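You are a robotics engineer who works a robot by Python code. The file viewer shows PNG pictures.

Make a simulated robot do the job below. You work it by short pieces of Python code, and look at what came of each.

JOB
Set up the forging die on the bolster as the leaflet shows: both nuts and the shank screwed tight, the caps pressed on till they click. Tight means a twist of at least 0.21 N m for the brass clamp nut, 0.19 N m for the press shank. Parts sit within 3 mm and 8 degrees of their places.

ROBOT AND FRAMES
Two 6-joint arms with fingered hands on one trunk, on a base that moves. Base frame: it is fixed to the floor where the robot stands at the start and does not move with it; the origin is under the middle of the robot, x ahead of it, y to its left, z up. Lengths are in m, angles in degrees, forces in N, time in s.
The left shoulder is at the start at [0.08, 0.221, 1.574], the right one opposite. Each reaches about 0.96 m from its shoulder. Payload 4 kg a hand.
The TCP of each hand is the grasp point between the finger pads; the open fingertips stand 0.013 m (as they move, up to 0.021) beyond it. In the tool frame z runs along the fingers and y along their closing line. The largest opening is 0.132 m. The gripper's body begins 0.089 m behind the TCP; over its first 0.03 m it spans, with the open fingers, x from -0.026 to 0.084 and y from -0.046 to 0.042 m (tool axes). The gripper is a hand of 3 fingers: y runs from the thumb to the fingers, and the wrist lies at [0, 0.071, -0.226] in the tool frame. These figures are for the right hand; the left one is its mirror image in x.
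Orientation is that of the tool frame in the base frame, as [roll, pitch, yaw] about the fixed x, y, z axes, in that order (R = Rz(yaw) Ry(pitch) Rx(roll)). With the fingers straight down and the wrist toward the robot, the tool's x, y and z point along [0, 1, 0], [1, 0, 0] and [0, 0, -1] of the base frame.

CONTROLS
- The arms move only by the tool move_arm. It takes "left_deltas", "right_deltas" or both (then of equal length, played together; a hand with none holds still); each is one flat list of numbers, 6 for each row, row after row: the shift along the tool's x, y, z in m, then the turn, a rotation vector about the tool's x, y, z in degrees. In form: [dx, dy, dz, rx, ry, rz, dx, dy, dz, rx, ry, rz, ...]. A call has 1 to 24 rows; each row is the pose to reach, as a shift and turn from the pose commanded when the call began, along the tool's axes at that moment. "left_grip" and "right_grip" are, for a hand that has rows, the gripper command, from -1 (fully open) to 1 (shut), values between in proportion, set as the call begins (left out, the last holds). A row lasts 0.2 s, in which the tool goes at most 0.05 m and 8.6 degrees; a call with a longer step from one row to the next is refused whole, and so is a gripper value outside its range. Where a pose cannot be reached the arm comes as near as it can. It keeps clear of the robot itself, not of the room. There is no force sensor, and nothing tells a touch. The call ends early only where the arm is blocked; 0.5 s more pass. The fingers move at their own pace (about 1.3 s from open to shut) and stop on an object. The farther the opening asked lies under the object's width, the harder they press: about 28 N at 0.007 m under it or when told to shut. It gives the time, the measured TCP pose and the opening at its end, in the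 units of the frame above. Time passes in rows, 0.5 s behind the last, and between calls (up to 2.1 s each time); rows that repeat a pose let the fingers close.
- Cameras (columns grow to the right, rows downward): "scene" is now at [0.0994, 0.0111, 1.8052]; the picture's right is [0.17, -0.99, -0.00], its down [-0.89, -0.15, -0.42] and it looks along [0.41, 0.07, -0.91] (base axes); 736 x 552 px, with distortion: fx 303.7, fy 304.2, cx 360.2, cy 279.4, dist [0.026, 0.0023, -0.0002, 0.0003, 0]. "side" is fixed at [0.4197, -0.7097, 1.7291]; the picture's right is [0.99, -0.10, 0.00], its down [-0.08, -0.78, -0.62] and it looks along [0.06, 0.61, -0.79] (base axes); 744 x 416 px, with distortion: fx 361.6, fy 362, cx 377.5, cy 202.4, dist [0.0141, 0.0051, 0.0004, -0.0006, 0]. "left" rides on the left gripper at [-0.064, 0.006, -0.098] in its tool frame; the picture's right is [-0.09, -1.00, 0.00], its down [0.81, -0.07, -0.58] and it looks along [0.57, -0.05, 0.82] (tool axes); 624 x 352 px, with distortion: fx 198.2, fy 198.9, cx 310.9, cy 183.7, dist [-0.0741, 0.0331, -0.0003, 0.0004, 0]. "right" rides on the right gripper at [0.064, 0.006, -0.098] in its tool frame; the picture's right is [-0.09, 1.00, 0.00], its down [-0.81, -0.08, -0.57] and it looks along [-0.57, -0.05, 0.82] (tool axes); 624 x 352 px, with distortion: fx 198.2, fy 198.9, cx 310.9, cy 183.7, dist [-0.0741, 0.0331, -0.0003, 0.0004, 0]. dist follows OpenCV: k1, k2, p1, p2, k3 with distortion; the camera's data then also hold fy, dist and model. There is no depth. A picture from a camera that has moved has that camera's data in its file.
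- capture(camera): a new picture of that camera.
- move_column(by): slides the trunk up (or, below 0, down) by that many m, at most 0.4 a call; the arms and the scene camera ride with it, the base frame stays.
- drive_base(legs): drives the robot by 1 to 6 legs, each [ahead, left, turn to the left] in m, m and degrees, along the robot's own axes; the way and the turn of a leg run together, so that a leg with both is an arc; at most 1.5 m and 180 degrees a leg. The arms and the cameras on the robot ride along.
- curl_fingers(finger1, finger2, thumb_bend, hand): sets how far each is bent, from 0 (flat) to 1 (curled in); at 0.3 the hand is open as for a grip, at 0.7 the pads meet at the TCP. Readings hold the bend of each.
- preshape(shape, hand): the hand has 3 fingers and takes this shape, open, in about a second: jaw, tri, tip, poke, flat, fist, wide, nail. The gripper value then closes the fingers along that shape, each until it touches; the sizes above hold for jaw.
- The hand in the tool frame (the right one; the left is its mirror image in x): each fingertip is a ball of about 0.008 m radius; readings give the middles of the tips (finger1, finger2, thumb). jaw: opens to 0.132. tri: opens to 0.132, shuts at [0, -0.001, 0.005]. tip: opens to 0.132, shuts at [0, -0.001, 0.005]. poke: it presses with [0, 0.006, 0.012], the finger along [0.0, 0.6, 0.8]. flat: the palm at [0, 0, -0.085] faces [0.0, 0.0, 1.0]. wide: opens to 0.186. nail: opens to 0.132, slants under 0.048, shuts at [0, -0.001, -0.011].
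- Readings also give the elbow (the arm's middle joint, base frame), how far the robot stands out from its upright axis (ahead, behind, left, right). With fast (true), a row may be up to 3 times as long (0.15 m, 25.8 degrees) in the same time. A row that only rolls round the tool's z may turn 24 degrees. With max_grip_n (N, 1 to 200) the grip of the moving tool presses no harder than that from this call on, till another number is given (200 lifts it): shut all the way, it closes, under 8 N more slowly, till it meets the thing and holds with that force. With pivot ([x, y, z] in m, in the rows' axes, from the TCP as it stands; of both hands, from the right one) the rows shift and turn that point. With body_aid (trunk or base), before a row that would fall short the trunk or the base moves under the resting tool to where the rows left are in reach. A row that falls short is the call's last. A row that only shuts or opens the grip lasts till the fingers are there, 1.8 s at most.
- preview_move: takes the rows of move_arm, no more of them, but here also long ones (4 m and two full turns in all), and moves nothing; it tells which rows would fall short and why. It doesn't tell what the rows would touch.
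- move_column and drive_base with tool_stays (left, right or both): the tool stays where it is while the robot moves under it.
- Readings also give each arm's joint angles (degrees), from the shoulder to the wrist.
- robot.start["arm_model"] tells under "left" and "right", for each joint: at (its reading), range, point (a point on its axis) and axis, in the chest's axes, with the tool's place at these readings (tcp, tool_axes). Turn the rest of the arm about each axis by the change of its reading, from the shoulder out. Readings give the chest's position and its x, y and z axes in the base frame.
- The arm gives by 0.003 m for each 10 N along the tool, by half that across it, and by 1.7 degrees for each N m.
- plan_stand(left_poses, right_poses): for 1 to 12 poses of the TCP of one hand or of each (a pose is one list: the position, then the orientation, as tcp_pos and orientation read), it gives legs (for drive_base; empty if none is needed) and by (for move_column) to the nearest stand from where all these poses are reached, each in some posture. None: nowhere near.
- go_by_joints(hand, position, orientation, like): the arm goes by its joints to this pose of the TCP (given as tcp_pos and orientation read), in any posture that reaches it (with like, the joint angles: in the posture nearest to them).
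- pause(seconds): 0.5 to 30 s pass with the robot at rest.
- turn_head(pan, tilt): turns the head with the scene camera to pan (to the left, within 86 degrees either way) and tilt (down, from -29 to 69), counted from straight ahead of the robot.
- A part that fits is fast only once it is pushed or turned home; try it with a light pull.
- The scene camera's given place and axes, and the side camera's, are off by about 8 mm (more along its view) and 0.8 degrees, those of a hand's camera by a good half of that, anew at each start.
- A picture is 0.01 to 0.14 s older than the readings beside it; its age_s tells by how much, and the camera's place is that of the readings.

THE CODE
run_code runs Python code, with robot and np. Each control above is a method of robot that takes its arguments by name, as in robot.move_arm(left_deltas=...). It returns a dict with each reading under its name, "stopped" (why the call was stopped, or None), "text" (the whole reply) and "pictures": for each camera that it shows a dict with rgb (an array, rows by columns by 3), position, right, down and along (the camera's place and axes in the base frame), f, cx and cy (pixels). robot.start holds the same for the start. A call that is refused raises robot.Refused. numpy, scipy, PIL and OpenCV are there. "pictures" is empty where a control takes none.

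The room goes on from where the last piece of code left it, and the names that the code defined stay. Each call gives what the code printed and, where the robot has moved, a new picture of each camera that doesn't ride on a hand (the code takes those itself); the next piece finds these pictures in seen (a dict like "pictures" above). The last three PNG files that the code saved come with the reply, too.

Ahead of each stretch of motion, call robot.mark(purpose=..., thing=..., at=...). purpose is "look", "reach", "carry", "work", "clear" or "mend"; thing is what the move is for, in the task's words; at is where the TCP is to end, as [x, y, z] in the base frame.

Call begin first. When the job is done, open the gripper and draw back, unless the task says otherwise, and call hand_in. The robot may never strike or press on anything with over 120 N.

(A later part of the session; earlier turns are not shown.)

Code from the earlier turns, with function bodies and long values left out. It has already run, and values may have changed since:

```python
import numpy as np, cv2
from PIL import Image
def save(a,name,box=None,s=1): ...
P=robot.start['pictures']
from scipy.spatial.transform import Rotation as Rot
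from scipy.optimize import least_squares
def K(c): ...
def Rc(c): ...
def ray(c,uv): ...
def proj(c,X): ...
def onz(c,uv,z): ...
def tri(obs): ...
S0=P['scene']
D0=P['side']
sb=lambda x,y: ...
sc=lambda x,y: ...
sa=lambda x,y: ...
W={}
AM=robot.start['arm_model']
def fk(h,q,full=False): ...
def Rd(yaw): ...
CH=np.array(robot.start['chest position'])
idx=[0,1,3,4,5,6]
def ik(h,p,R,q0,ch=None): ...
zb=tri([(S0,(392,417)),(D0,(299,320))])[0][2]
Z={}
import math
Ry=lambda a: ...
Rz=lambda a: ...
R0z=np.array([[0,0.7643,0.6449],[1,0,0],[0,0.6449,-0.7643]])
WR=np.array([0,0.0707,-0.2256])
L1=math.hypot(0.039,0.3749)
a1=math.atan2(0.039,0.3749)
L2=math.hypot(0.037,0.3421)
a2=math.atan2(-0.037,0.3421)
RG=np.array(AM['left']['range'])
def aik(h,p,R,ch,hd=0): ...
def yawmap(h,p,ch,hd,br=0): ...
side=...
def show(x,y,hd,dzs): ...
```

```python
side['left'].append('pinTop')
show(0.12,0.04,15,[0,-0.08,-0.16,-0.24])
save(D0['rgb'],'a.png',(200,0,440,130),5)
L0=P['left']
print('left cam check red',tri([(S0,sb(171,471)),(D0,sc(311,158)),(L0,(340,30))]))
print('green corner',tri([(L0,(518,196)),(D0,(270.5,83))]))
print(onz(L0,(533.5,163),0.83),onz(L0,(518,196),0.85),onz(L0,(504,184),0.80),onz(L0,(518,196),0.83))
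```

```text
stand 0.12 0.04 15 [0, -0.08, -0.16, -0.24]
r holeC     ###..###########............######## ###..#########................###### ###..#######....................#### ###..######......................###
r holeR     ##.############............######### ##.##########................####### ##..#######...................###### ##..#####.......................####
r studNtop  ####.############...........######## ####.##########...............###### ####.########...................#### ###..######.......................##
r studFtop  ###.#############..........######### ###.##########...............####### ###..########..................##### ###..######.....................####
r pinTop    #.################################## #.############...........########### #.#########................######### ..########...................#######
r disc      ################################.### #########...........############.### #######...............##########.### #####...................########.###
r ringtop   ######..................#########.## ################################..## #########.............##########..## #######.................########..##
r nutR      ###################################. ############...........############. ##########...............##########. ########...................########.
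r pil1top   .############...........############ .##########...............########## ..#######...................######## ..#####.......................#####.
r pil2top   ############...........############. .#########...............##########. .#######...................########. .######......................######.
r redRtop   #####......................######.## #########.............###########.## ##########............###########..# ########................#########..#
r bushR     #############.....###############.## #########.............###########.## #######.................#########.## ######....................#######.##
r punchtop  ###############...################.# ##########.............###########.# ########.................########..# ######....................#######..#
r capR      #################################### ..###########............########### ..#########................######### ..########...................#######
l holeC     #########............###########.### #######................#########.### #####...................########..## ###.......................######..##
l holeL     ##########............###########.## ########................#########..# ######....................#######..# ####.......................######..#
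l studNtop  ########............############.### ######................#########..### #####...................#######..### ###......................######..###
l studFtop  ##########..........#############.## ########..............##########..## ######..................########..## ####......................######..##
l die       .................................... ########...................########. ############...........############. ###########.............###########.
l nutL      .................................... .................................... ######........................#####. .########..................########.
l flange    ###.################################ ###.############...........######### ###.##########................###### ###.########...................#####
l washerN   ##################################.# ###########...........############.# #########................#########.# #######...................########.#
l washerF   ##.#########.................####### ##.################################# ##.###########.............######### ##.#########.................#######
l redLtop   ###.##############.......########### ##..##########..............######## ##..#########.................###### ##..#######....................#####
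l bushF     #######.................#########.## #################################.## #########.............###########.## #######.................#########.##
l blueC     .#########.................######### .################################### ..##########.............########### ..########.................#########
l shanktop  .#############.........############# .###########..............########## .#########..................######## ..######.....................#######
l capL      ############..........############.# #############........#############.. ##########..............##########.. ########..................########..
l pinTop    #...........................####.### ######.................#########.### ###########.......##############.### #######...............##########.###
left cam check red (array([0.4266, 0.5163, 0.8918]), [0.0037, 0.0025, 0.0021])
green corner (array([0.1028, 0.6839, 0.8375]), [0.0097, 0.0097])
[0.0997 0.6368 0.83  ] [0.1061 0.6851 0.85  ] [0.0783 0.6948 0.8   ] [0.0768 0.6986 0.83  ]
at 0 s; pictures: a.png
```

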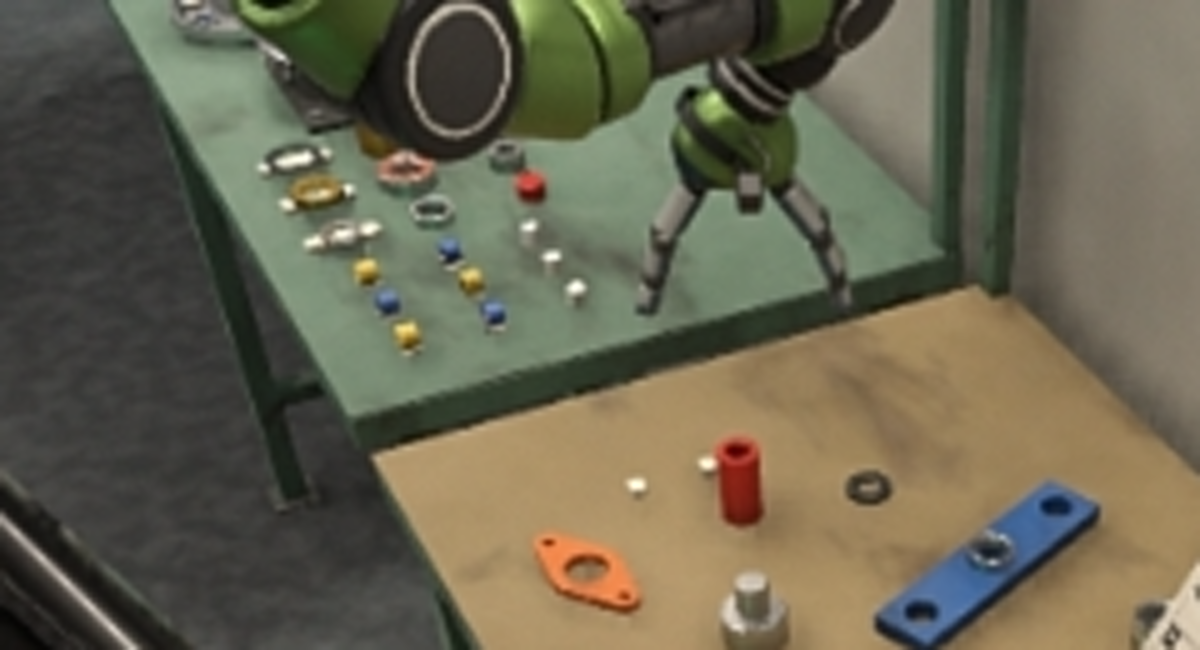

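```python
import pickle,time
ST={'r':robot.start}
def Rr(o): return Rot.from_euler('xyz',o,degrees=True).as_matrix()
cmd={'left':[np.array([0.4420,0.5927,0.9862]),Rd(90)],'right':[np.array([0.5230,-0.5427,0.9862]),Rd(90)]}
LOG=[]
def upd(r):
    if 'left_tcp_pos' in r:
        ST['r']=r;LOG.append(({k:v for k,v in r.items() if k not in('pictures','text')},{h:(cmd[h][0].copy(),cmd[h][1].copy()) for h in cmd}))
    return r
def meas(h): r=ST['r'];return np.array(r[h+'_tcp_pos']),Rr(r[h+'_orientation'])
def chest(): return np.array(ST['r']['chest position'])
def rep(hs=('left','right')):
    r=ST['r']
    for h in ([hs] if isinstance(hs,str) else hs):
        p,R=meas(h)
        print(h,'t',r['clock'],'pos',p,'err mm',((p-cmd[h][0])*1000).round(1),'rot',np.degrees(Rot.from_matrix(R@cmd[h][1].T).as_rotvec()).round(2),'gap',r[h+'_finger_gap'],'q',r[h+'_joint angles'],'chest z',r['chest position'][2],'stopped',r.get('stopped'))
def slerp(A,B,t): return Rot.from_rotvec(Rot.from_matrix(B@A.T).as_rotvec()*t).as_matrix()@A
def mix(a,b,t): return (a[0]*(1-t)+b[0]*t,slerp(a[1],b[1],t))
def dense(h,wps,start=None):
    # wps: (p,R or yaw or None[,blend m[,speed factor of the leg]])
    s0=start or cmd[h];pts=[(np.array(s0[0],float),s0[1])];bl=[0];sp=[]
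    for w in wps:
        R=w[1] if len(w)>1 else None
        R=pts[-1][1] if R is None else (Rd(R) if np.isscalar(R) else R)
        pts.append((np.array(w[0],float),R));bl.append(w[2] if len(w)>2 else 0);sp.append(w[3] if len(w)>3 else 1)
    n=len(pts)-1;ln=[max(np.linalg.norm(pts[i+1][0]-pts[i][0]),1e-6) for i in range(n)];out=[(pts[0],sp[0])]
    for i in range(n):
        t0=min(bl[i]/ln[i],.5) if i>0 else 0;t1=1-(min(bl[i+1]/ln[i],.5) if i<n-1 else 0)
        for t in np.linspace(t0,t1,40)[1:]: out.append((mix(pts[i],pts[i+1],t),sp[i]))
        if i<n-1 and t1<1:
            A=mix(pts[i],pts[i+1],t1);B=mix(pts[i+1],pts[i+2],min(bl[i+1]/ln[i+1],.5))
            for t in np.linspace(0,1,30)[1:]: out.append((mix(mix(A,pts[i+1],t),mix(pts[i+1],B,t),t),sp[i]*(1-t)+sp[i+1]*t))
    return out
def ang(A,B): return np.degrees(np.linalg.norm(Rot.from_matrix(A@B.T).as_rotvec()))
def cost(D,v,w): return np.r_[0,np.cumsum([max(np.linalg.norm(D[i+1][0][0]-D[i][0][0])/v,ang(D[i+1][0][1],D[i][0][1])/w)/D[i+1][1]+1e-9 for i in range(len(D)-1)])]
def rows_of(D,c,N):
    wt=np.ones(N)
    if N>=4: wt[0]=.55;wt[-1]=.45
    out=[]
    for s in np.cumsum(wt)/wt.sum()*c[-1]:
        i=min(max(np.searchsorted(c,s)-1,0),len(c)-2);out.append(mix(D[i][0],D[i+1][0],min(1,(s-c[i])/(c[i+1]-c[i]))))
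    return out
def plan(paths,v=0.046,w=8.0,start=None,nmin=1):
    Ds={h:dense(h,paths[h],start and start.get(h)) for h in paths};cs={h:cost(Ds[h],v,w) for h in paths}
    m=max(c[-1] for c in cs.values());N=math.ceil(m-1e-3);N=max(N+1 if N>=3 else N,nmin)
    return {h:rows_of(Ds[h],cs[h],N) for h in paths}
def deltas(h,rows):
    p0,R0=cmd[h];return [float(x) for p,R in rows for x in np.r_[R0.T@(p-p0),np.degrees(Rot.from_matrix(R0.T@R).as_rotvec())]]
def armpts(h,q,ch):
    _,_,pts=fk(h,q,True);return pts+ch
def check(pl,ch=None,verbose=True):
    ch=chest() if ch is None else ch;ok=True
    for h,rows in pl.items():
        qs=[];ms=[]
        for p,R in rows:
            o=aik(h,p,R,ch)
            if not o: qs.append(np.full(7,np.nan));ms.append(-99);continue
            qs.append(o[0][0]);ms.append(o[0][1])
        qs=np.array(qs);jump=np.nanmax(np.abs(np.diff(qs,axis=0))) if len(qs)>1 else 0
        el=min(armpts(h,q,ch)[3][2] for q in qs if not np.isnan(q[0]))
        if verbose: print(h,len(rows),'rows; margins',np.round(ms).astype(int).tolist(),'max jump',round(jump),'end q',qs[-1].round(0),'elbow z min',round(el,3))
        ok&=min(ms)>-8 and jump<60
    return ok
def run(pl,grip=None,hold=0,**kw):
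    pl={h:list(r)+[r[-1]]*hold for h,r in pl.items()};N=len(next(iter(pl.values())));i=0
    k=math.ceil(N/24);sz=math.ceil(N/k)
    while i<N:
        a=dict(kw)
        for h in pl:
            a[h+'_deltas']=deltas(h,pl[h][i:i+sz])
            if grip and h in grip and i==0: a[h+'_grip']=float(grip[h])
        r=robot.move_arm(**a)
        for h in pl: p,R=pl[h][i:i+sz][-1];cmd[h]=[p.copy(),R.copy()]
        upd(r);i+=sz
        if r['stopped']: print('STOPPED',r['text']);break
    return r
def go(h,wps,grip=None,v=0.046,w=8.0,hold=0,nmin=1,**kw):
    pl=plan({h:wps},v,w,nmin=nmin)
    if not check(pl,verbose=False): check(pl);raise RuntimeError('reach')
    r=run(pl,None if grip is None else {h:grip},hold,**kw);rep(h);return r
def G(gap): return float(np.clip(1-2*gap/0.132,-1,1))
PIC={}
def cap(cam,name):
    r=robot.capture(camera=cam);c=dict(r['pictures'][cam]);c['cam']=cam
    c['rd']={k:v for k,v in (r if 'left_tcp_pos' in r else ST['r']).items() if k not in('pictures','text')}
    if cam in cmd: c['cmd']=(cmd[cam][0].copy(),cmd[cam][1].copy())
    PIC[name]=c;return c
for k in P: c=dict(P[k]);c['cam']=k;c['rd']={a:b for a,b in robot.start.items() if a not in('pictures','text')};PIC[k+'0']=c
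for k in cmd: PIC[k+'0']['cmd']=tuple(cmd[k])
# leaflet look pose for the left hand
def tilt(yaw,t): return Rz(math.radians(yaw))@Ry(math.radians(-t))@Rd(0)
Rl=tilt(18,33);Cl=np.array([0.804,0.066,0.965]);nl=np.array([-0.83,-0.268,0.489]);camp=Cl+0.265*nl+[-0.006,0.02,0]
pL=camp-Rl@np.array([-0.064,0.006,-0.098]);print(pL,Rl)
pl=plan({'left':[((0.52,0.42,1.04),tilt(55,12),0.1),(pL,Rl)],'right':[((0.54,-0.44,1.01),150,0.05),((0.555,-0.33,1.03),215)]})
check(pl)
r=robot.preview_move(left_deltas=deltas('left',pl['left']),right_deltas=deltas('right',pl['right']));print(r['text'])
r=robot.capture(camera='left');print(r.keys(),r['text'])
```

```text
[0.678  0.0538 1.0473] [[ 0.7976  0.309   0.518 ]
 [ 0.2592 -0.9511  0.1683]
 [ 0.5446  0.     -0.8387]]
left 17 rows; margins [-1, -2, -3, -3, -2, -2, -1, -1, 0, 1, 2, 4, 6, 8, 10, 13, 15] max jump 8 end q [ -29.   32.    0.   58.  -49. -100.  -36.] elbow z min 1.222
right 17 rows; margins [2, 2, 3, 4, 6, 8, 10, 13, 16, 19, 22, 25, 28, 31, 34, 37, 38] max jump 7 end q [   7.    9.    0.   95.  -30.  -77. -132.] elbow z min 1.209
left hand would fall short: row 1, 2, 3, 4, 5, 6, 7, 8, 9 (row 1: joint 5 at its end (1 is at the shoulder); short by 0.011 m and 2.0 degrees; another posture of the arm reaches the last pose; with body_aid the robot looks for a place from which the rows are in reach)
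left fingertips at the last pose, as now bent (base frame): [[0.691, -0.019, 1.038], [0.71, -0.013, 1.051], [0.655, 0.125, 1.045]]
right fingertips at the last pose, as now bent (base frame): [[0.502, -0.276, 1.025], [0.521, -0.262, 1.025], [0.597, -0.391, 1.026]]
dict_keys(['stopped', 'text', 'taken', 'pictures']) taken
at 0 s; pictures: scene, side
```

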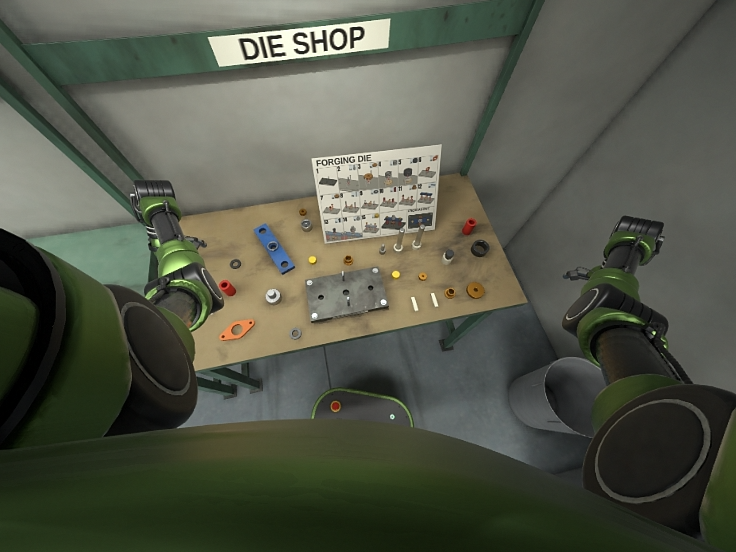

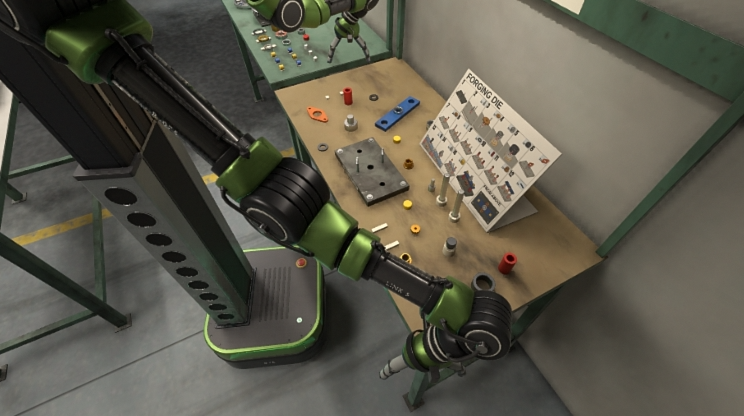

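```python
Rw=Rz(math.radians(25))@Ry(math.radians(-16))@Rd(42)
pl=plan({'left':[((0.50,0.52,1.005),Rw,0.08),(pL,Rl)],'right':[((0.54,-0.44,1.01),150,0.05),((0.555,-0.33,1.03),215)]})
check(pl)
r=robot.preview_move(left_deltas=deltas('left',pl['left']),right_deltas=deltas('right',pl['right']));print(r['text'])
if 'short' not in r['text']:
    robot.mark(purpose='look',thing='leaflet (on the way to the ejector pin)',at=pL.tolist())
    run(pl);rep()
    c=cap('left','leaf1');save(c['rgb'][::-1,::-1],'a.png',s=3)
    c=cap('right','r1');save(c['rgb'],'b.png',s=2)
```

```text
left 17 rows; margins [0, 2, 4, 7, 8, 8, 8, 8, 8, 8, 8, 8, 9, 10, 12, 14, 15] max jump 8 end q [ -29.   32.    0.   58.  -49. -100.  -36.] elbow z min 1.215
right 17 rows; margins [2, 2, 3, 4, 6, 8, 10, 13, 16, 19, 22, 25, 28, 31, 34, 37, 38] max jump 7 end q [   7.    9.    0.   95.  -30.  -77. -132.] elbow z min 1.209
every row is in reach
left fingertips at the last pose, as now bent (base frame): [[0.691, -0.019, 1.038], [0.71, -0.013, 1.051], [0.655, 0.125, 1.045]]
right fingertips at the last pose, as now bent (base frame): [[0.502, -0.276, 1.025], [0.521, -0.262, 1.025], [0.597, -0.391, 1.026]]
left t 4.9 pos [0.6746 0.0541 1.0481] err mm [-3.4  0.3  0.8] rot [ 0.24  0.08 -0.14] gap 0.1317 q [-28.7, 30.6, 0.0, 60.5, -49.5, -101.0, -36.6] chest z 1.5739 stopped None
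right t 4.9 pos [ 0.5543 -0.3305  1.0303] err mm [-0.7 -0.5  0.3] rot [-0.03  0.22 -0.3 ] gap 0.1319 q [6.6, 8.6, 0.0, 95.8, -29.8, -77.3, -131.8] chest z 1.5739 stopped None
at 5 s; pictures: scene, side, a.png, b.png
```

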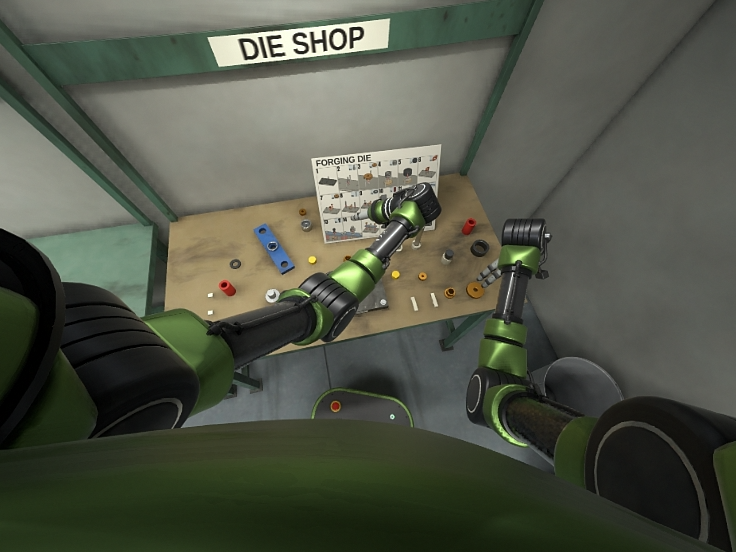

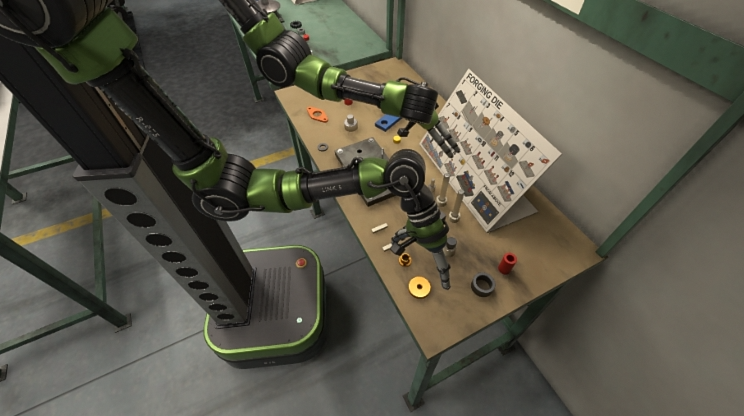

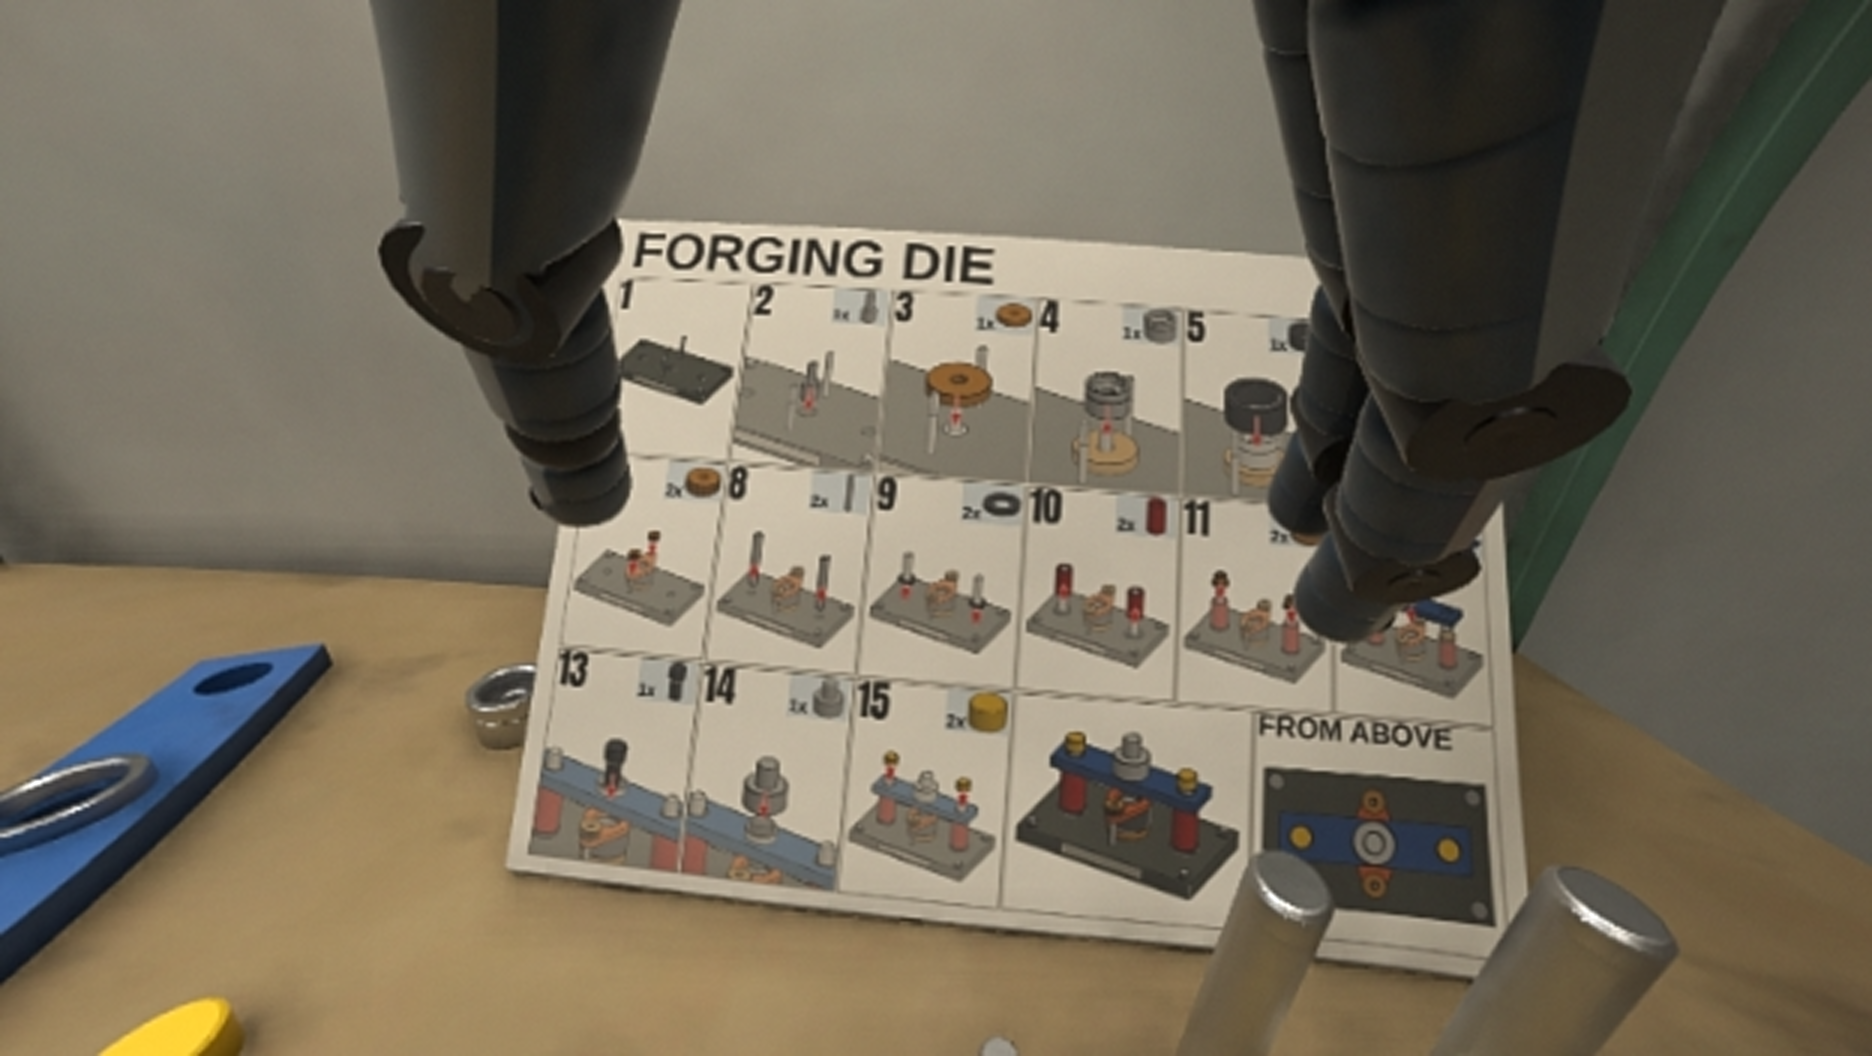

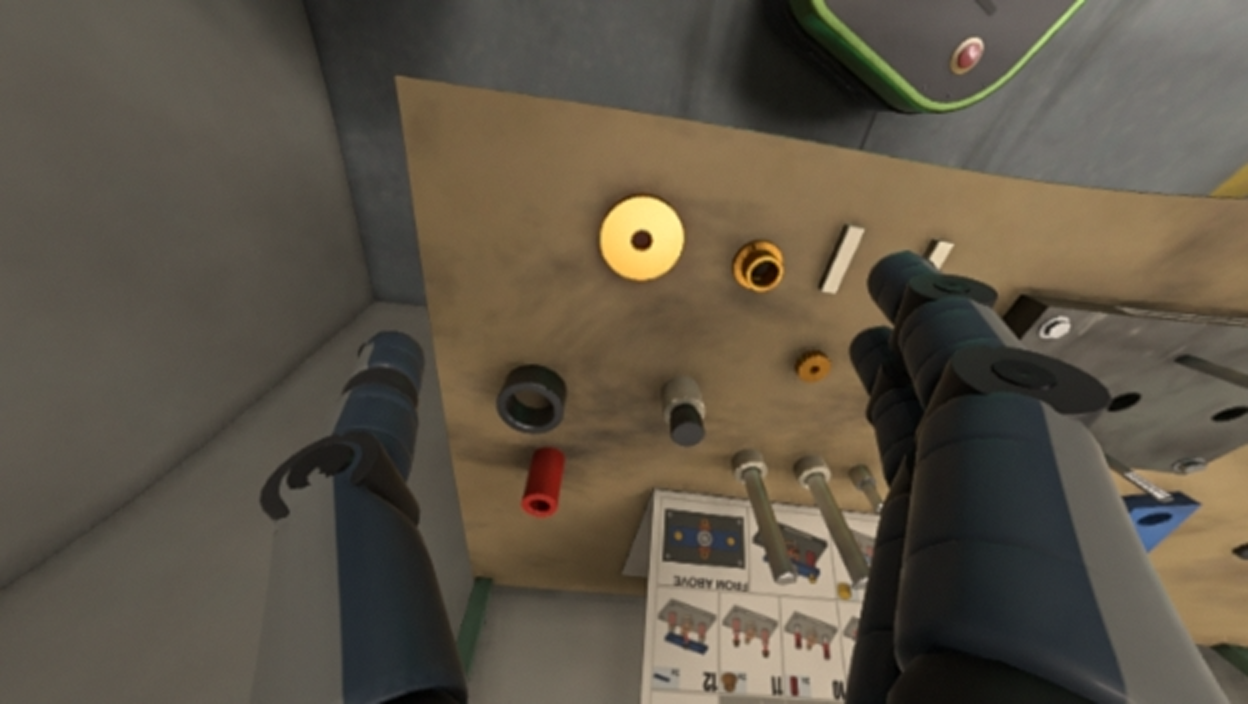

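```python
a=PIC['leaf1']['rgb'][::-1,::-1]
def big(a,name,box,s):
    x=cv2.resize(np.ascontiguousarray(a[box[1]:box[3],box[0]:box[2]]),None,fx=s,fy=s,interpolation=cv2.INTER_LANCZOS4);Image.fromarray(x).save(name)
big(a,'a.png',(240,90,440,170),9)
big(a,'b.png',(185,150,445,232),7)
big(a,'c.png',(170,215,420,305),7)
print(PIC['leaf1']['position'],cmd['left'][0]+cmd['left'][1]@[-0.064,0.006,-0.098],meas('left')[0]+meas('left')[1]@[-0.064,0.006,-0.098])
print(PIC['r1']['position'],cmd['right'][0]+cmd['right'][1]@[0.064,0.006,-0.098],meas('right')[0]+meas('right')[1]@[0.064,0.006,-0.098])
for i in range(2):
    c=robot.capture(camera='left')['pictures']['left'];print(c['position'],c['along'],c['age_s'],np.abs(c['rgb'].astype(int)-PIC['leaf1']['rgb']).mean())
```

```text
[0.5752 0.0155 1.0967] [0.5781 0.015  1.0946] [0.5746 0.0154 1.0954]
[ 0.4983 -0.3626  1.1287] [ 0.4991 -0.3618  1.128 ] [ 0.4986 -0.3619  1.1285]
[0.5752 0.0155 1.0967] [ 0.8647  0.3379 -0.3717] 0.026 1.585518648018648
[0.5752 0.0155 1.0967] [ 0.8647  0.3379 -0.3717] 0.026 7.214752695221446
at 5 s; pictures: a.png, b.png, c.png
```

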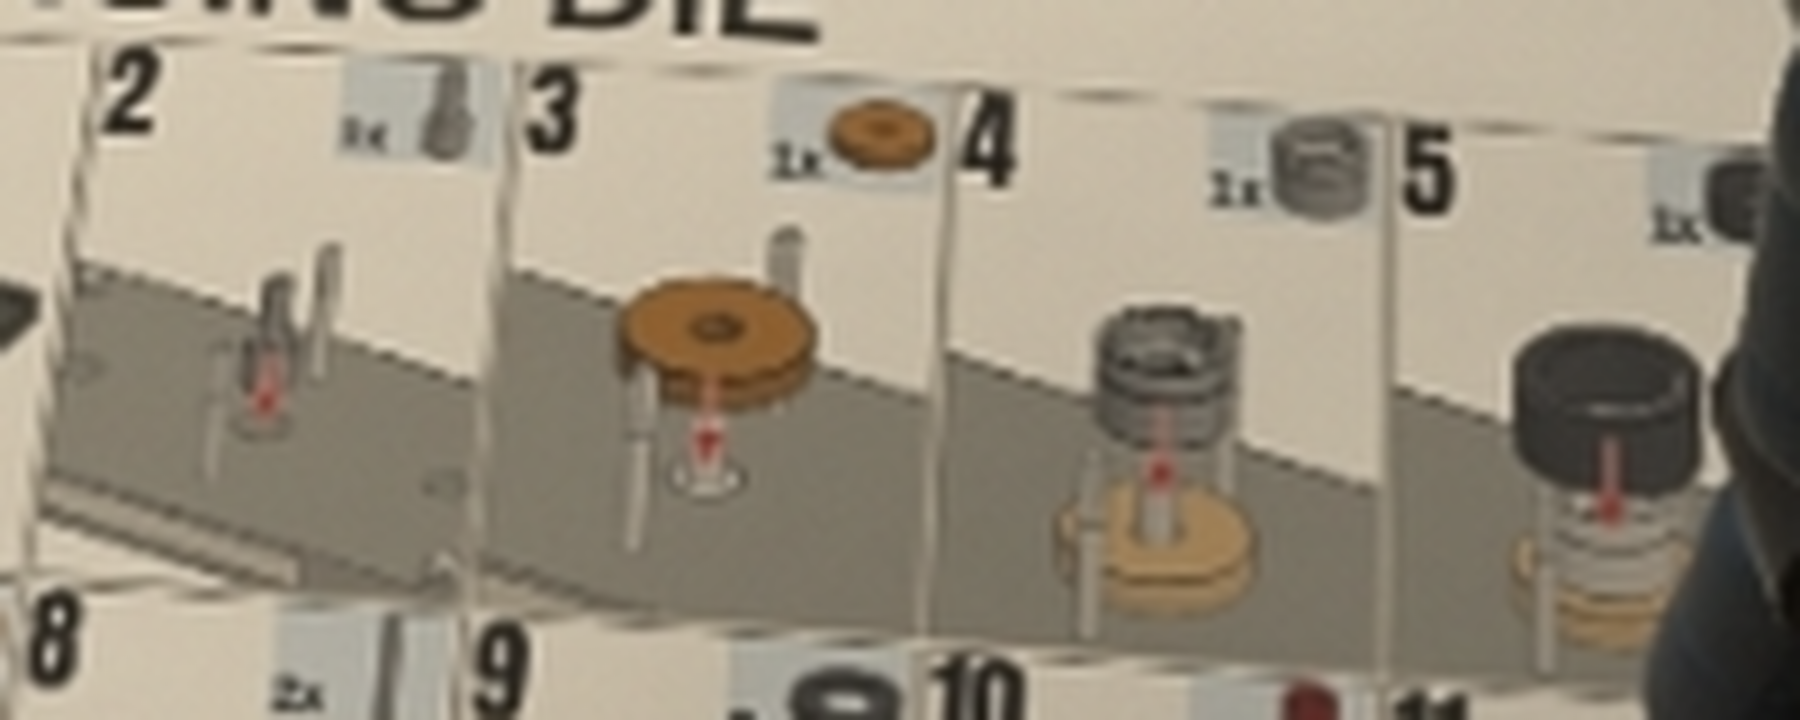

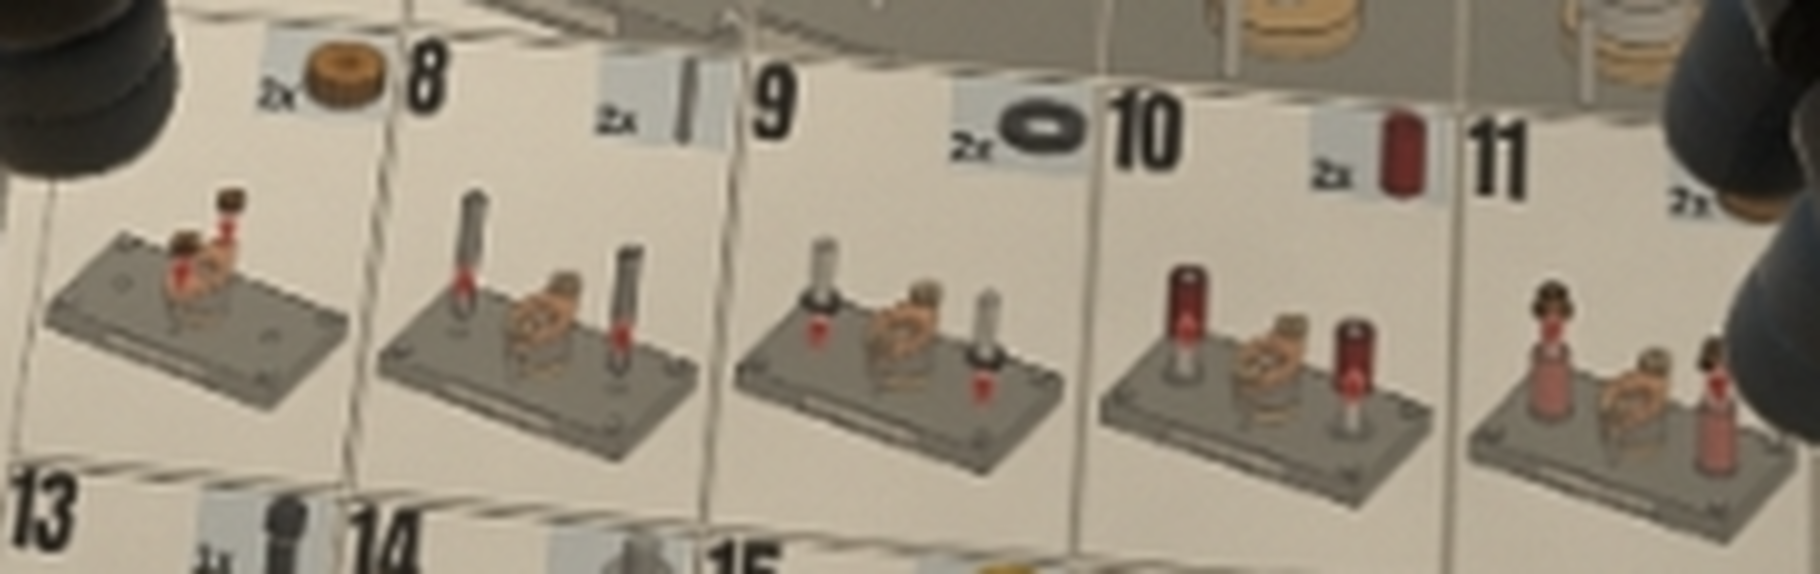

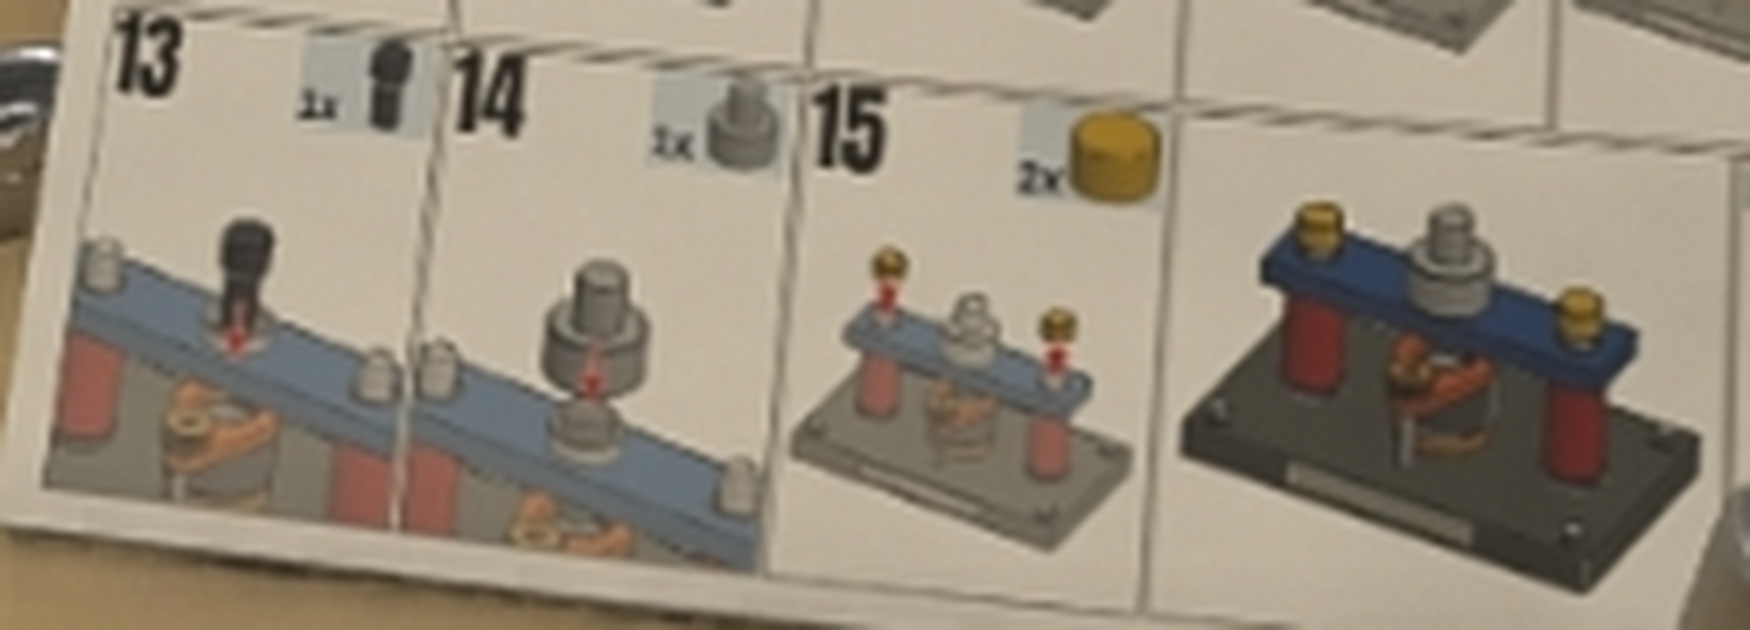

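```python
MNT={'left':np.array([-0.064,0.006,-0.098]),'right':np.array([0.064,0.006,-0.098])}
def sync(h,g=0.7):
    p,R=meas(h);cmd[h]=[cmd[h][0]+g*(p-cmd[h][0]),slerp(cmd[h][1],R,g)]
sync('left',0.9);sync('right',0.5)
for dz in (-0.2,-0.25):
    ch=chest()+[0,0,dz]
    for h,p,y in [('left',(0.67,0.027,0.99),-72),('left',(0.67,0.027,0.865),-72),('left',(0.48,0.126,0.95),-60),('left',(0.48,0.126,0.87),-60),('left',(0.727,0.325,0.845),-60),('left',(0.79,0.357,0.84),-55),('right',(0.555,-0.33,1.03),215),('right',(0.57,-0.31,0.84),220),('right',(0.48,0.126,0.95),245),('right',(0.48,0.126,0.86),240),('right',(0.736,-0.319,0.845),230)]:
        o=aik(h,np.array(p),Rd(y),ch);print(dz,h,p,y,(o[0][0].round(0),round(o[0][1]),armpts(h,o[0][0],ch)[3].round(2)) if o else None)
ph=np.array([0.668,0.027,0.99])
robot.mark(purpose='reach',thing='ejector pin',at=ph.tolist())
go('left',[(ph,-72)],grip=G(0.05))
c=cap('left','pin1');save(c['rgb'],'a.png',s=3)
print(ST['r']['left_fingertips'],ST['r']['left_bend'])
```

```text
-0.2 left (0.67, 0.027, 0.99) -72 (array([ -22.,   35.,    0.,   83.,  -25.,  -85., -145.]), 27, array([0.31, 0.13, 1.09]))
-0.2 left (0.67, 0.027, 0.865) -72 (array([ -22.,   30.,    0.,   69.,  -27.,  -69., -137.]), 35, array([0.28, 0.14, 1.07]))
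-0.2 left (0.48, 0.126, 0.95) -60 (array([ -21.,    4.,    0.,  122.,  -30.,  -97., -141.]), 18, array([0.14, 0.2 , 1.  ]))
-0.2 left (0.48, 0.126, 0.87) -60 (array([ -21.,   -1.,    0.,  113.,  -30.,  -85., -134.]), 30, array([0.11, 0.21, 1.  ]))
-0.2 left (0.727, 0.325, 0.845) -60 (array([   7.,   35.,    0.,   58.,  -18.,  -56., -152.]), 20, array([0.32, 0.25, 1.09]))
-0.2 left (0.79, 0.357, 0.84) -55 None
-0.2 right (0.555, -0.33, 1.03) 215 (array([   7.,   21.,    0.,  114.,  -30., -104., -147.]), 11, array([ 0.25, -0.24,  1.04]))
-0.2 right (0.57, -0.31, 0.84) 220 (array([   4.,   11.,    0.,   94.,  -28.,  -76., -135.]), 37, array([ 0.19, -0.23,  1.01]))
-0.2 right (0.48, 0.126, 0.95) 245 (array([ -48.,   24.,    0.,   94.,  -39., -101., -121.]), 14, array([ 0.2 , -0.08,  1.05]))
-0.2 right (0.48, 0.126, 0.86) 240 (array([ -48.,   21.,    0.,   83.,  -39.,  -93., -108.]), 22, array([ 0.19, -0.09,  1.04]))
-0.2 right (0.736, -0.319, 0.845) 230 (array([   5.,   38.,    0.,   52.,  -26.,  -59., -138.]), 27, array([ 0.34, -0.24,  1.1 ]))
-0.25 left (0.67, 0.027, 0.99) -72 (array([ -22.,   38.,    0.,   86.,  -25.,  -91., -148.]), 24, array([0.32, 0.12, 1.05]))
-0.25 left (0.67, 0.027, 0.865) -72 (array([ -22.,   31.,    0.,   76.,  -25.,  -76., -140.]), 32, array([0.29, 0.13, 1.02]))
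-0.25 left (0.48, 0.126, 0.95) -60 (array([ -21.,    9.,    0.,  126.,  -31., -105., -146.]), 10, array([0.17, 0.19, 0.96]))
-0.25 left (0.48, 0.126, 0.87) -60 (array([ -21.,    2.,    0.,  119.,  -30.,  -93., -138.]), 22, array([0.13, 0.2 , 0.95]))
-0.25 left (0.727, 0.325, 0.845) -60 (array([   7.,   35.,    0.,   66.,  -16.,  -64., -155.]), 17, array([0.33, 0.25, 1.04]))
-0.25 left (0.79, 0.357, 0.84) -55 (array([   8.,   53.,    0.,   33.,  -22.,  -51., -145.]), 8, array([0.4 , 0.27, 1.13]))
-0.25 right (0.555, -0.33, 1.03) 215 (array([   7.,   26.,    0.,  116.,  -31., -110., -151.]), 5, array([ 0.28, -0.24,  1.01]))
-0.25 right (0.57, -0.31, 0.84) 220 (array([   4.,   12.,    0.,  101.,  -28.,  -83., -139.]), 32, array([ 0.2 , -0.23,  0.97]))
-0.25 right (0.48, 0.126, 0.95) 245 (array([ -48.,   27.,    0.,   98.,  -40., -107., -125.]), 8, array([ 0.22, -0.07,  1.01]))
-0.25 right (0.48, 0.126, 0.86) 240 (array([ -48.,   23.,    0.,   89.,  -40.,  -99., -113.]), 16, array([ 0.2 , -0.09,  0.99]))
-0.25 right (0.736, -0.319, 0.845) 230 (array([   5.,   38.,    0.,   61.,  -24.,  -66., -142.]), 30, array([ 0.34, -0.24,  1.05]))
left t 8.0 pos [0.6681 0.0272 0.9891] err mm [ 0.1  0.2 -0.9] rot [-0.25 -0.19  0.  ] gap 0.0504 q [-22.5, 29.9, 0.0, 58.1, -29.2, -58.6, -130.5] chest z 1.5739 stopped None
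[[-0.0122, 0.0328, 0.005], [0.0121, 0.0329, 0.005], [-0.0001, -0.0338, 0.0038]] [0.55, 0.55, 0.55]
at 8 s; pictures: scene, side, a.png
```

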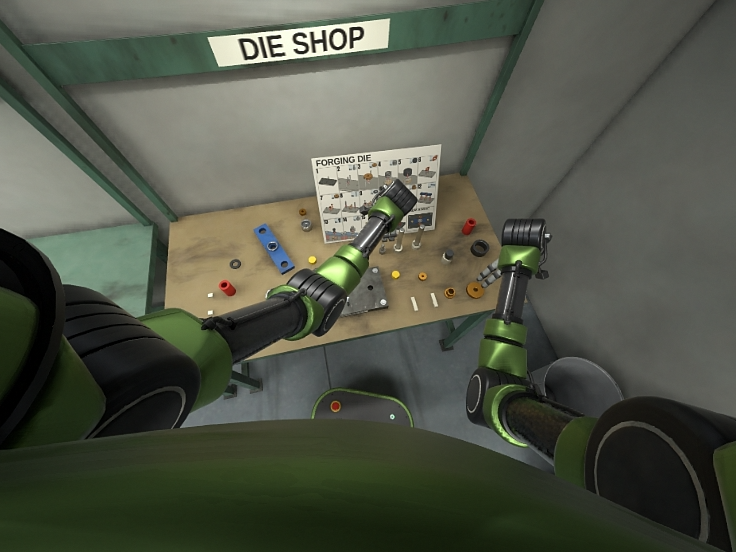

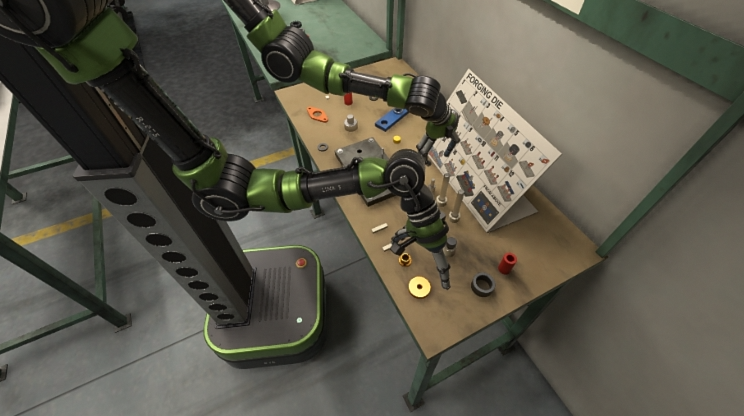

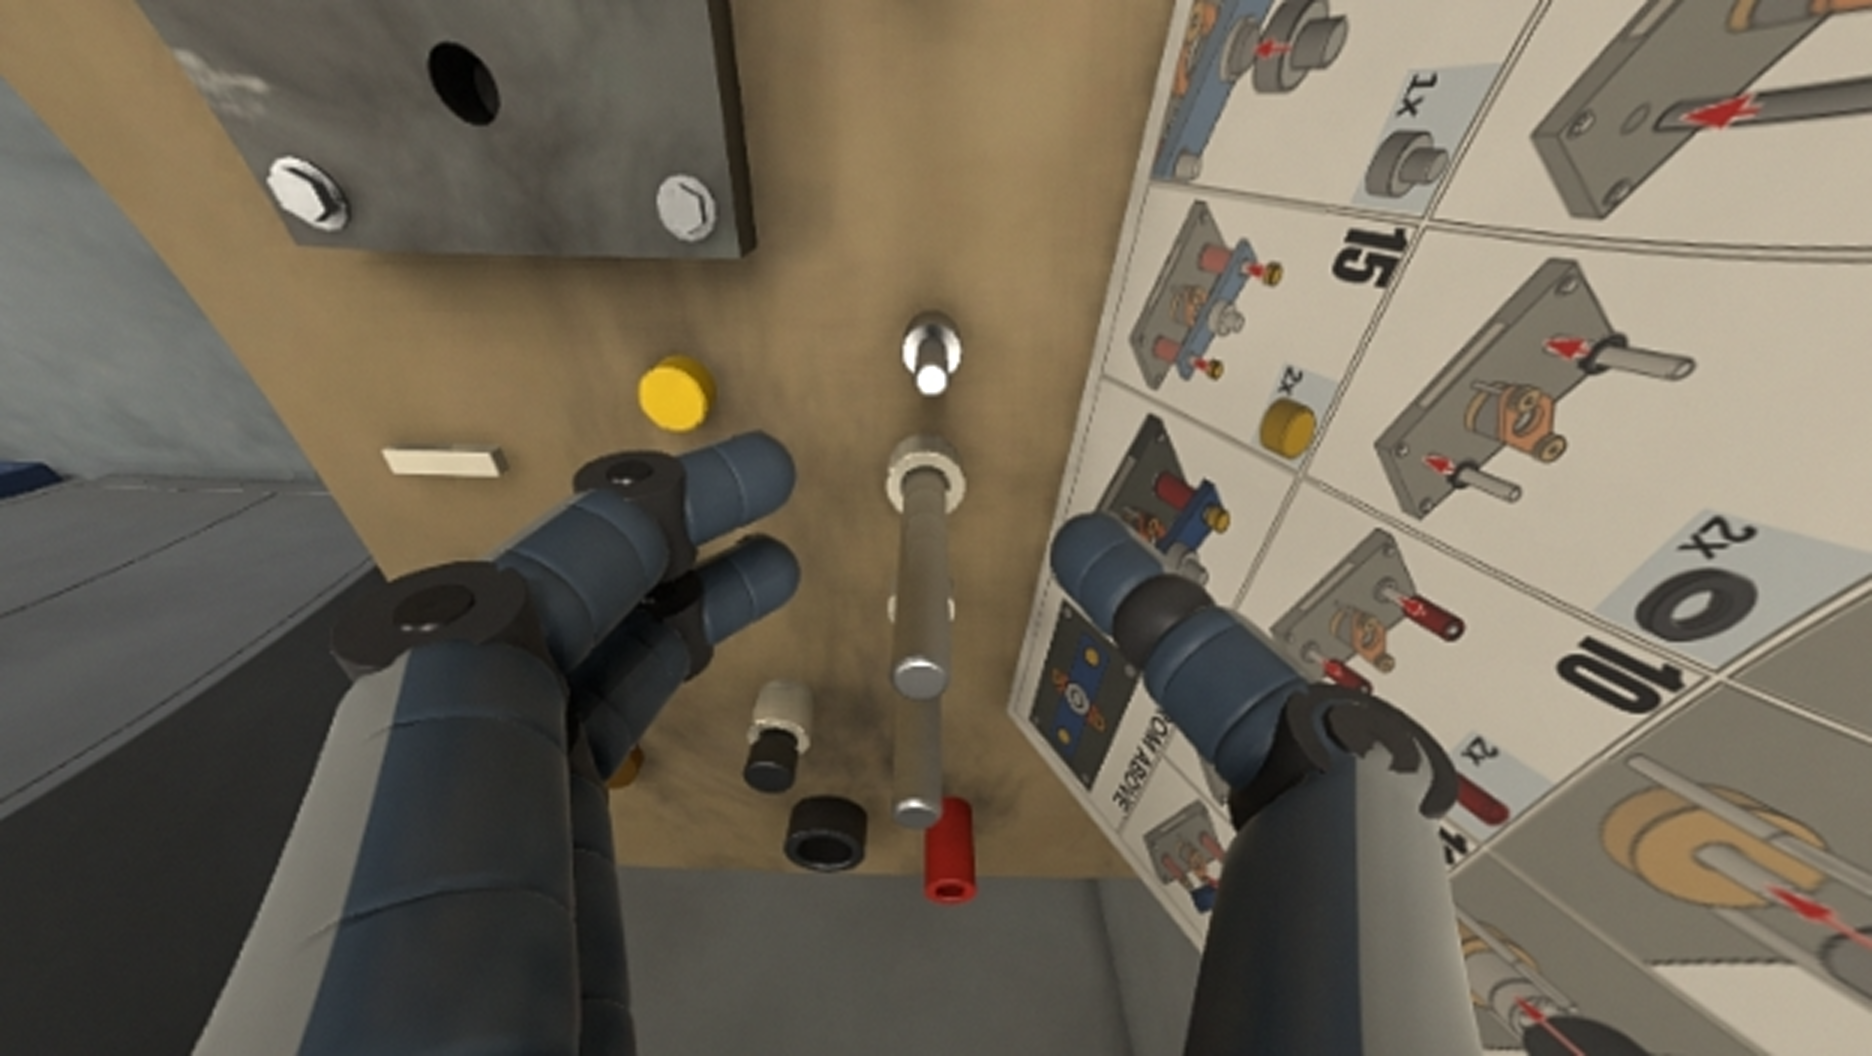

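```python
from scipy.ndimage import map_coordinates, gaussian_filter
CAL={k:np.zeros(6) for k in ['left','right','scene','side']}   # mount error: shift (camera axes), rotvec
DP={}   # per picture pose correction (base axes)
def RN(h):
    s=-1 if h=='left' else 1
    return NOM[h]
# nominal camera axes in the tool frame, from the pictures so far
NOM={}
for h in ['left','right']:
    s=1 if h=='right' else -1
    al=np.array([-0.064*s,-0.006,0.098]);M=np.array([[-0.09,s*1.0,0],[-s*0.81,-0.075,-0.575],[-s*0.57,-0.05,0.82]]).T
    Ms=[Rr(c['rd'][h+'_orientation']).T@Rc(c) for c in PIC.values() if c['cam']==h]
    NOM[h]=Rot.from_matrix(Ms).mean().as_matrix();print(h,NOM[h].T,[round(ang(m,NOM[h]),2) for m in Ms])
def toolpose(c):
    h=c['cam'];R1=Rc(c)@NOM[h].T;p1=np.array(c['position'])-R1@MNT[h]
    p2=np.array(c['rd'][h+'_tcp_pos']);R2=Rr(c['rd'][h+'_orientation'])
    return (p1+p2)/2,slerp(R1,R2,.5)
def mk(c,pos,R):
    d={k:c[k] for k in('f','fy','cx','cy','dist','rgb','cam','rd')};d['position']=pos;d['right'],d['down'],d['along']=R.T;return d
def camtool(c,cal=None):
    h=c['cam'];e=CAL[h] if cal is None else cal
    return mk(c,MNT[h]+NOM[h]@e[:3],NOM[h]@Rot.from_rotvec(e[3:]).as_matrix())
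def tp(name,dp=None):
    c=PIC[name]
    if 'tp' not in c: c['tp']=toolpose(c)
    p,R=c['tp'];d=DP.get(name,np.zeros(6)) if dp is None else dp
    return p+d[:3],Rot.from_rotvec(d[3:]).as_matrix()@R
def C(name,cal=None,dp=None):
    c=PIC[name];h=c['cam'];e=CAL[h] if cal is None else cal
    if h in MNT:
        p,R=tp(name,dp);return mk(c,p+R@(MNT[h]+NOM[h]@e[:3]),R@NOM[h]@Rot.from_rotvec(e[3:]).as_matrix())
    d=DP.get(name,np.zeros(6)) if dp is None else dp
    R=Rot.from_rotvec(d[3:]).as_matrix()@Rc(c);return mk(c,c['position']+d[:3]+R@e[:3],R@Rot.from_rotvec(e[3:]).as_matrix())
def rays(c,uv):
    p=cv2.undistortPointsIter(np.array(uv,float).reshape(-1,1,2),K(c),np.array(c['dist'],float),None,None,(3,50,1e-9))[:,0]
    d=np.c_[p,np.ones(len(p))]@Rc(c).T;return d/np.linalg.norm(d,axis=1)[:,None]
def basis(n):
    n=np.array(n,float);n=n/np.linalg.norm(n);a=np.array([1.,0,0]) if abs(n[0])<.9 else np.array([0,1.,0]);a=a-n*(a@n);a/=np.linalg.norm(a);return a,np.cross(n,a),n
def circ(X,r,n=(0,0,1),t=None):
    a,b,n=basis(n);t=np.linspace(0,2*np.pi,73) if t is None else t
    return np.array(X)+r*(np.outer(np.cos(t),a)+np.outer(np.sin(t),b))
def findedge(img,uv,nr,w,sign=0):
    s=np.arange(-w-1,w+1.01,.25);xs=uv[:,0,None]+nr[:,0,None]*s;ys=uv[:,1,None]+nr[:,1,None]*s
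    pr=np.stack([map_coordinates(img[...,k].astype(float),[ys,xs],order=3,mode='nearest') for k in range(3)],-1)
    g=pr[:,4:]-pr[:,:-4];m=np.linalg.norm(g,axis=2);s=s[2:-2]
    if sign: m=m*(np.sign(g.sum(2))==sign)
    i=np.argmax(m*(1-0.3*(s/(w+1))**2),1);ok=(i>0)&(i<len(s)-1);i=np.clip(i,1,len(s)-2);k=np.arange(len(i))
    a,b,c_=m[k,i-1],m[k,i],m[k,i+1];off=np.clip(.5*(a-c_)/np.minimum(a-2*b+c_,-1e-6),-1,1)*.25
    e=uv+nr*(s[i]+off)[:,None];ok&=(b>5)&(e[:,0]>1)&(e[:,0]<img.shape[1]-2)&(e[:,1]>1)&(e[:,1]<img.shape[0]-2)
    return e,ok,b
MARK=[]
def fitc(c,X,r,n=(0,0,1),w=2.5,fixr=False,arcs=None,sign=0,it=3,mask=None):
    # arcs: list of (from,to) picture directions from the middle, degrees (0 right, 90 down)
    X=np.array(X,float);a,b,n=basis(n);o=np.array(c['position'])
    for k in range(it):
        t=np.linspace(0,2*np.pi,72,endpoint=False);uv=proj(c,circ(X,r,n,t));tg=proj(c,circ(X,r,n,t+.01))-uv;c0=proj(c,X)[0]
        nr=np.c_[tg[:,1],-tg[:,0]];nr/=np.linalg.norm(nr,axis=1)[:,None];nr*=np.sign(((uv-c0)*nr).sum(1))[:,None]
        e,ok,st=findedge(c['rgb'],uv,nr,w if k==0 else min(w,1.5),sign)
        if arcs:
            an=np.degrees(np.arctan2(*(uv-c0).T[::-1]));ok&=np.any([((an-f)%360)<=((g-f)%360) for f,g in arcs],0)
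        if mask is not None: ok&=mask(uv)
        e=e[ok];d=rays(c,e);Pp=o+d*(((X-o)@n)/(d@n))[:,None];q=np.c_[(Pp-X)@a,(Pp-X)@b];px=np.linalg.norm(X-o)/c['f']
        f=lambda x:(np.hypot(q[:,0]-x[0],q[:,1]-x[1])-(r if fixr else x[2]))/px
        s=least_squares(f,[0,0,r],loss='cauchy',f_scale=.35,x_scale=1e-3);X=X+a*s.x[0]+b*s.x[1];r=r if fixr else s.x[2]
    res=f(s.x);MARK.append((proj(c,circ(X,r,n)),e))
    return dict(X=X,r=r,uv=proj(c,X)[0],med=float(np.median(np.abs(res))),n=len(e))
def view(c,name,box=None,s=3,lines=(),marks=True,gam=1):
    a=c['rgb'];box=box or (0,0,a.shape[1],a.shape[0]);box=[int(max(0,v)) for v in box]
    if gam!=1: a=(255*(a/255.)**gam).astype(np.uint8)
    im=cv2.resize(np.ascontiguousarray(a[box[1]:box[3],box[0]:box[2]]),None,fx=s,fy=s,interpolation=cv2.INTER_CUBIC)
    T=lambda u:np.round(((np.array(u)-box[:2]+.5)*s-.5)*16).astype(np.int32)
    for L in lines: cv2.polylines(im,[T(L)],False,(0,255,255),1,cv2.LINE_AA,4)
    if marks:
        for L,e in MARK:
            if L is not None: cv2.polylines(im,[T(L)],False,(0,255,0),1,cv2.LINE_AA,4)
            for u in T(e): cv2.circle(im,tuple(int(x) for x in u),16,(255,0,255),-1,cv2.LINE_AA,4)
    MARK.clear()
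    if name: Image.fromarray(im).save(name)
    return im
px=lambda x,y,s,box=(0,0):np.array([box[0]+(x+.5)/s-.5,box[1]+(y+.5)/s-.5])
# fingertips drawn with the nominal mount
for nm,fn in [('pin1','a.png'),('left0','b.png'),('r1','c.png')]:
    c=camtool(PIC[nm]);L=[]
    for t in c['rd'][c['cam']+'_fingertips']: L.append(proj(c,circ(t,0.008,np.array(t)-c['position'])))
    view(c,fn,(140,110,490,230),5,L)
```

```text
left [[-0.0942 -0.9956 -0.0015]
 [ 0.8142 -0.0762 -0.5755]
 [ 0.5728 -0.0554  0.8178]] [np.float64(0.22), np.float64(0.21), np.float64(0.12)]
right [[-0.0919  0.9958  0.0014]
 [-0.8139 -0.0743 -0.5762]
 [-0.5737 -0.0541  0.8173]] [np.float64(0.09), np.float64(0.09)]
at 8 s; pictures: a.png, b.png, c.png
```

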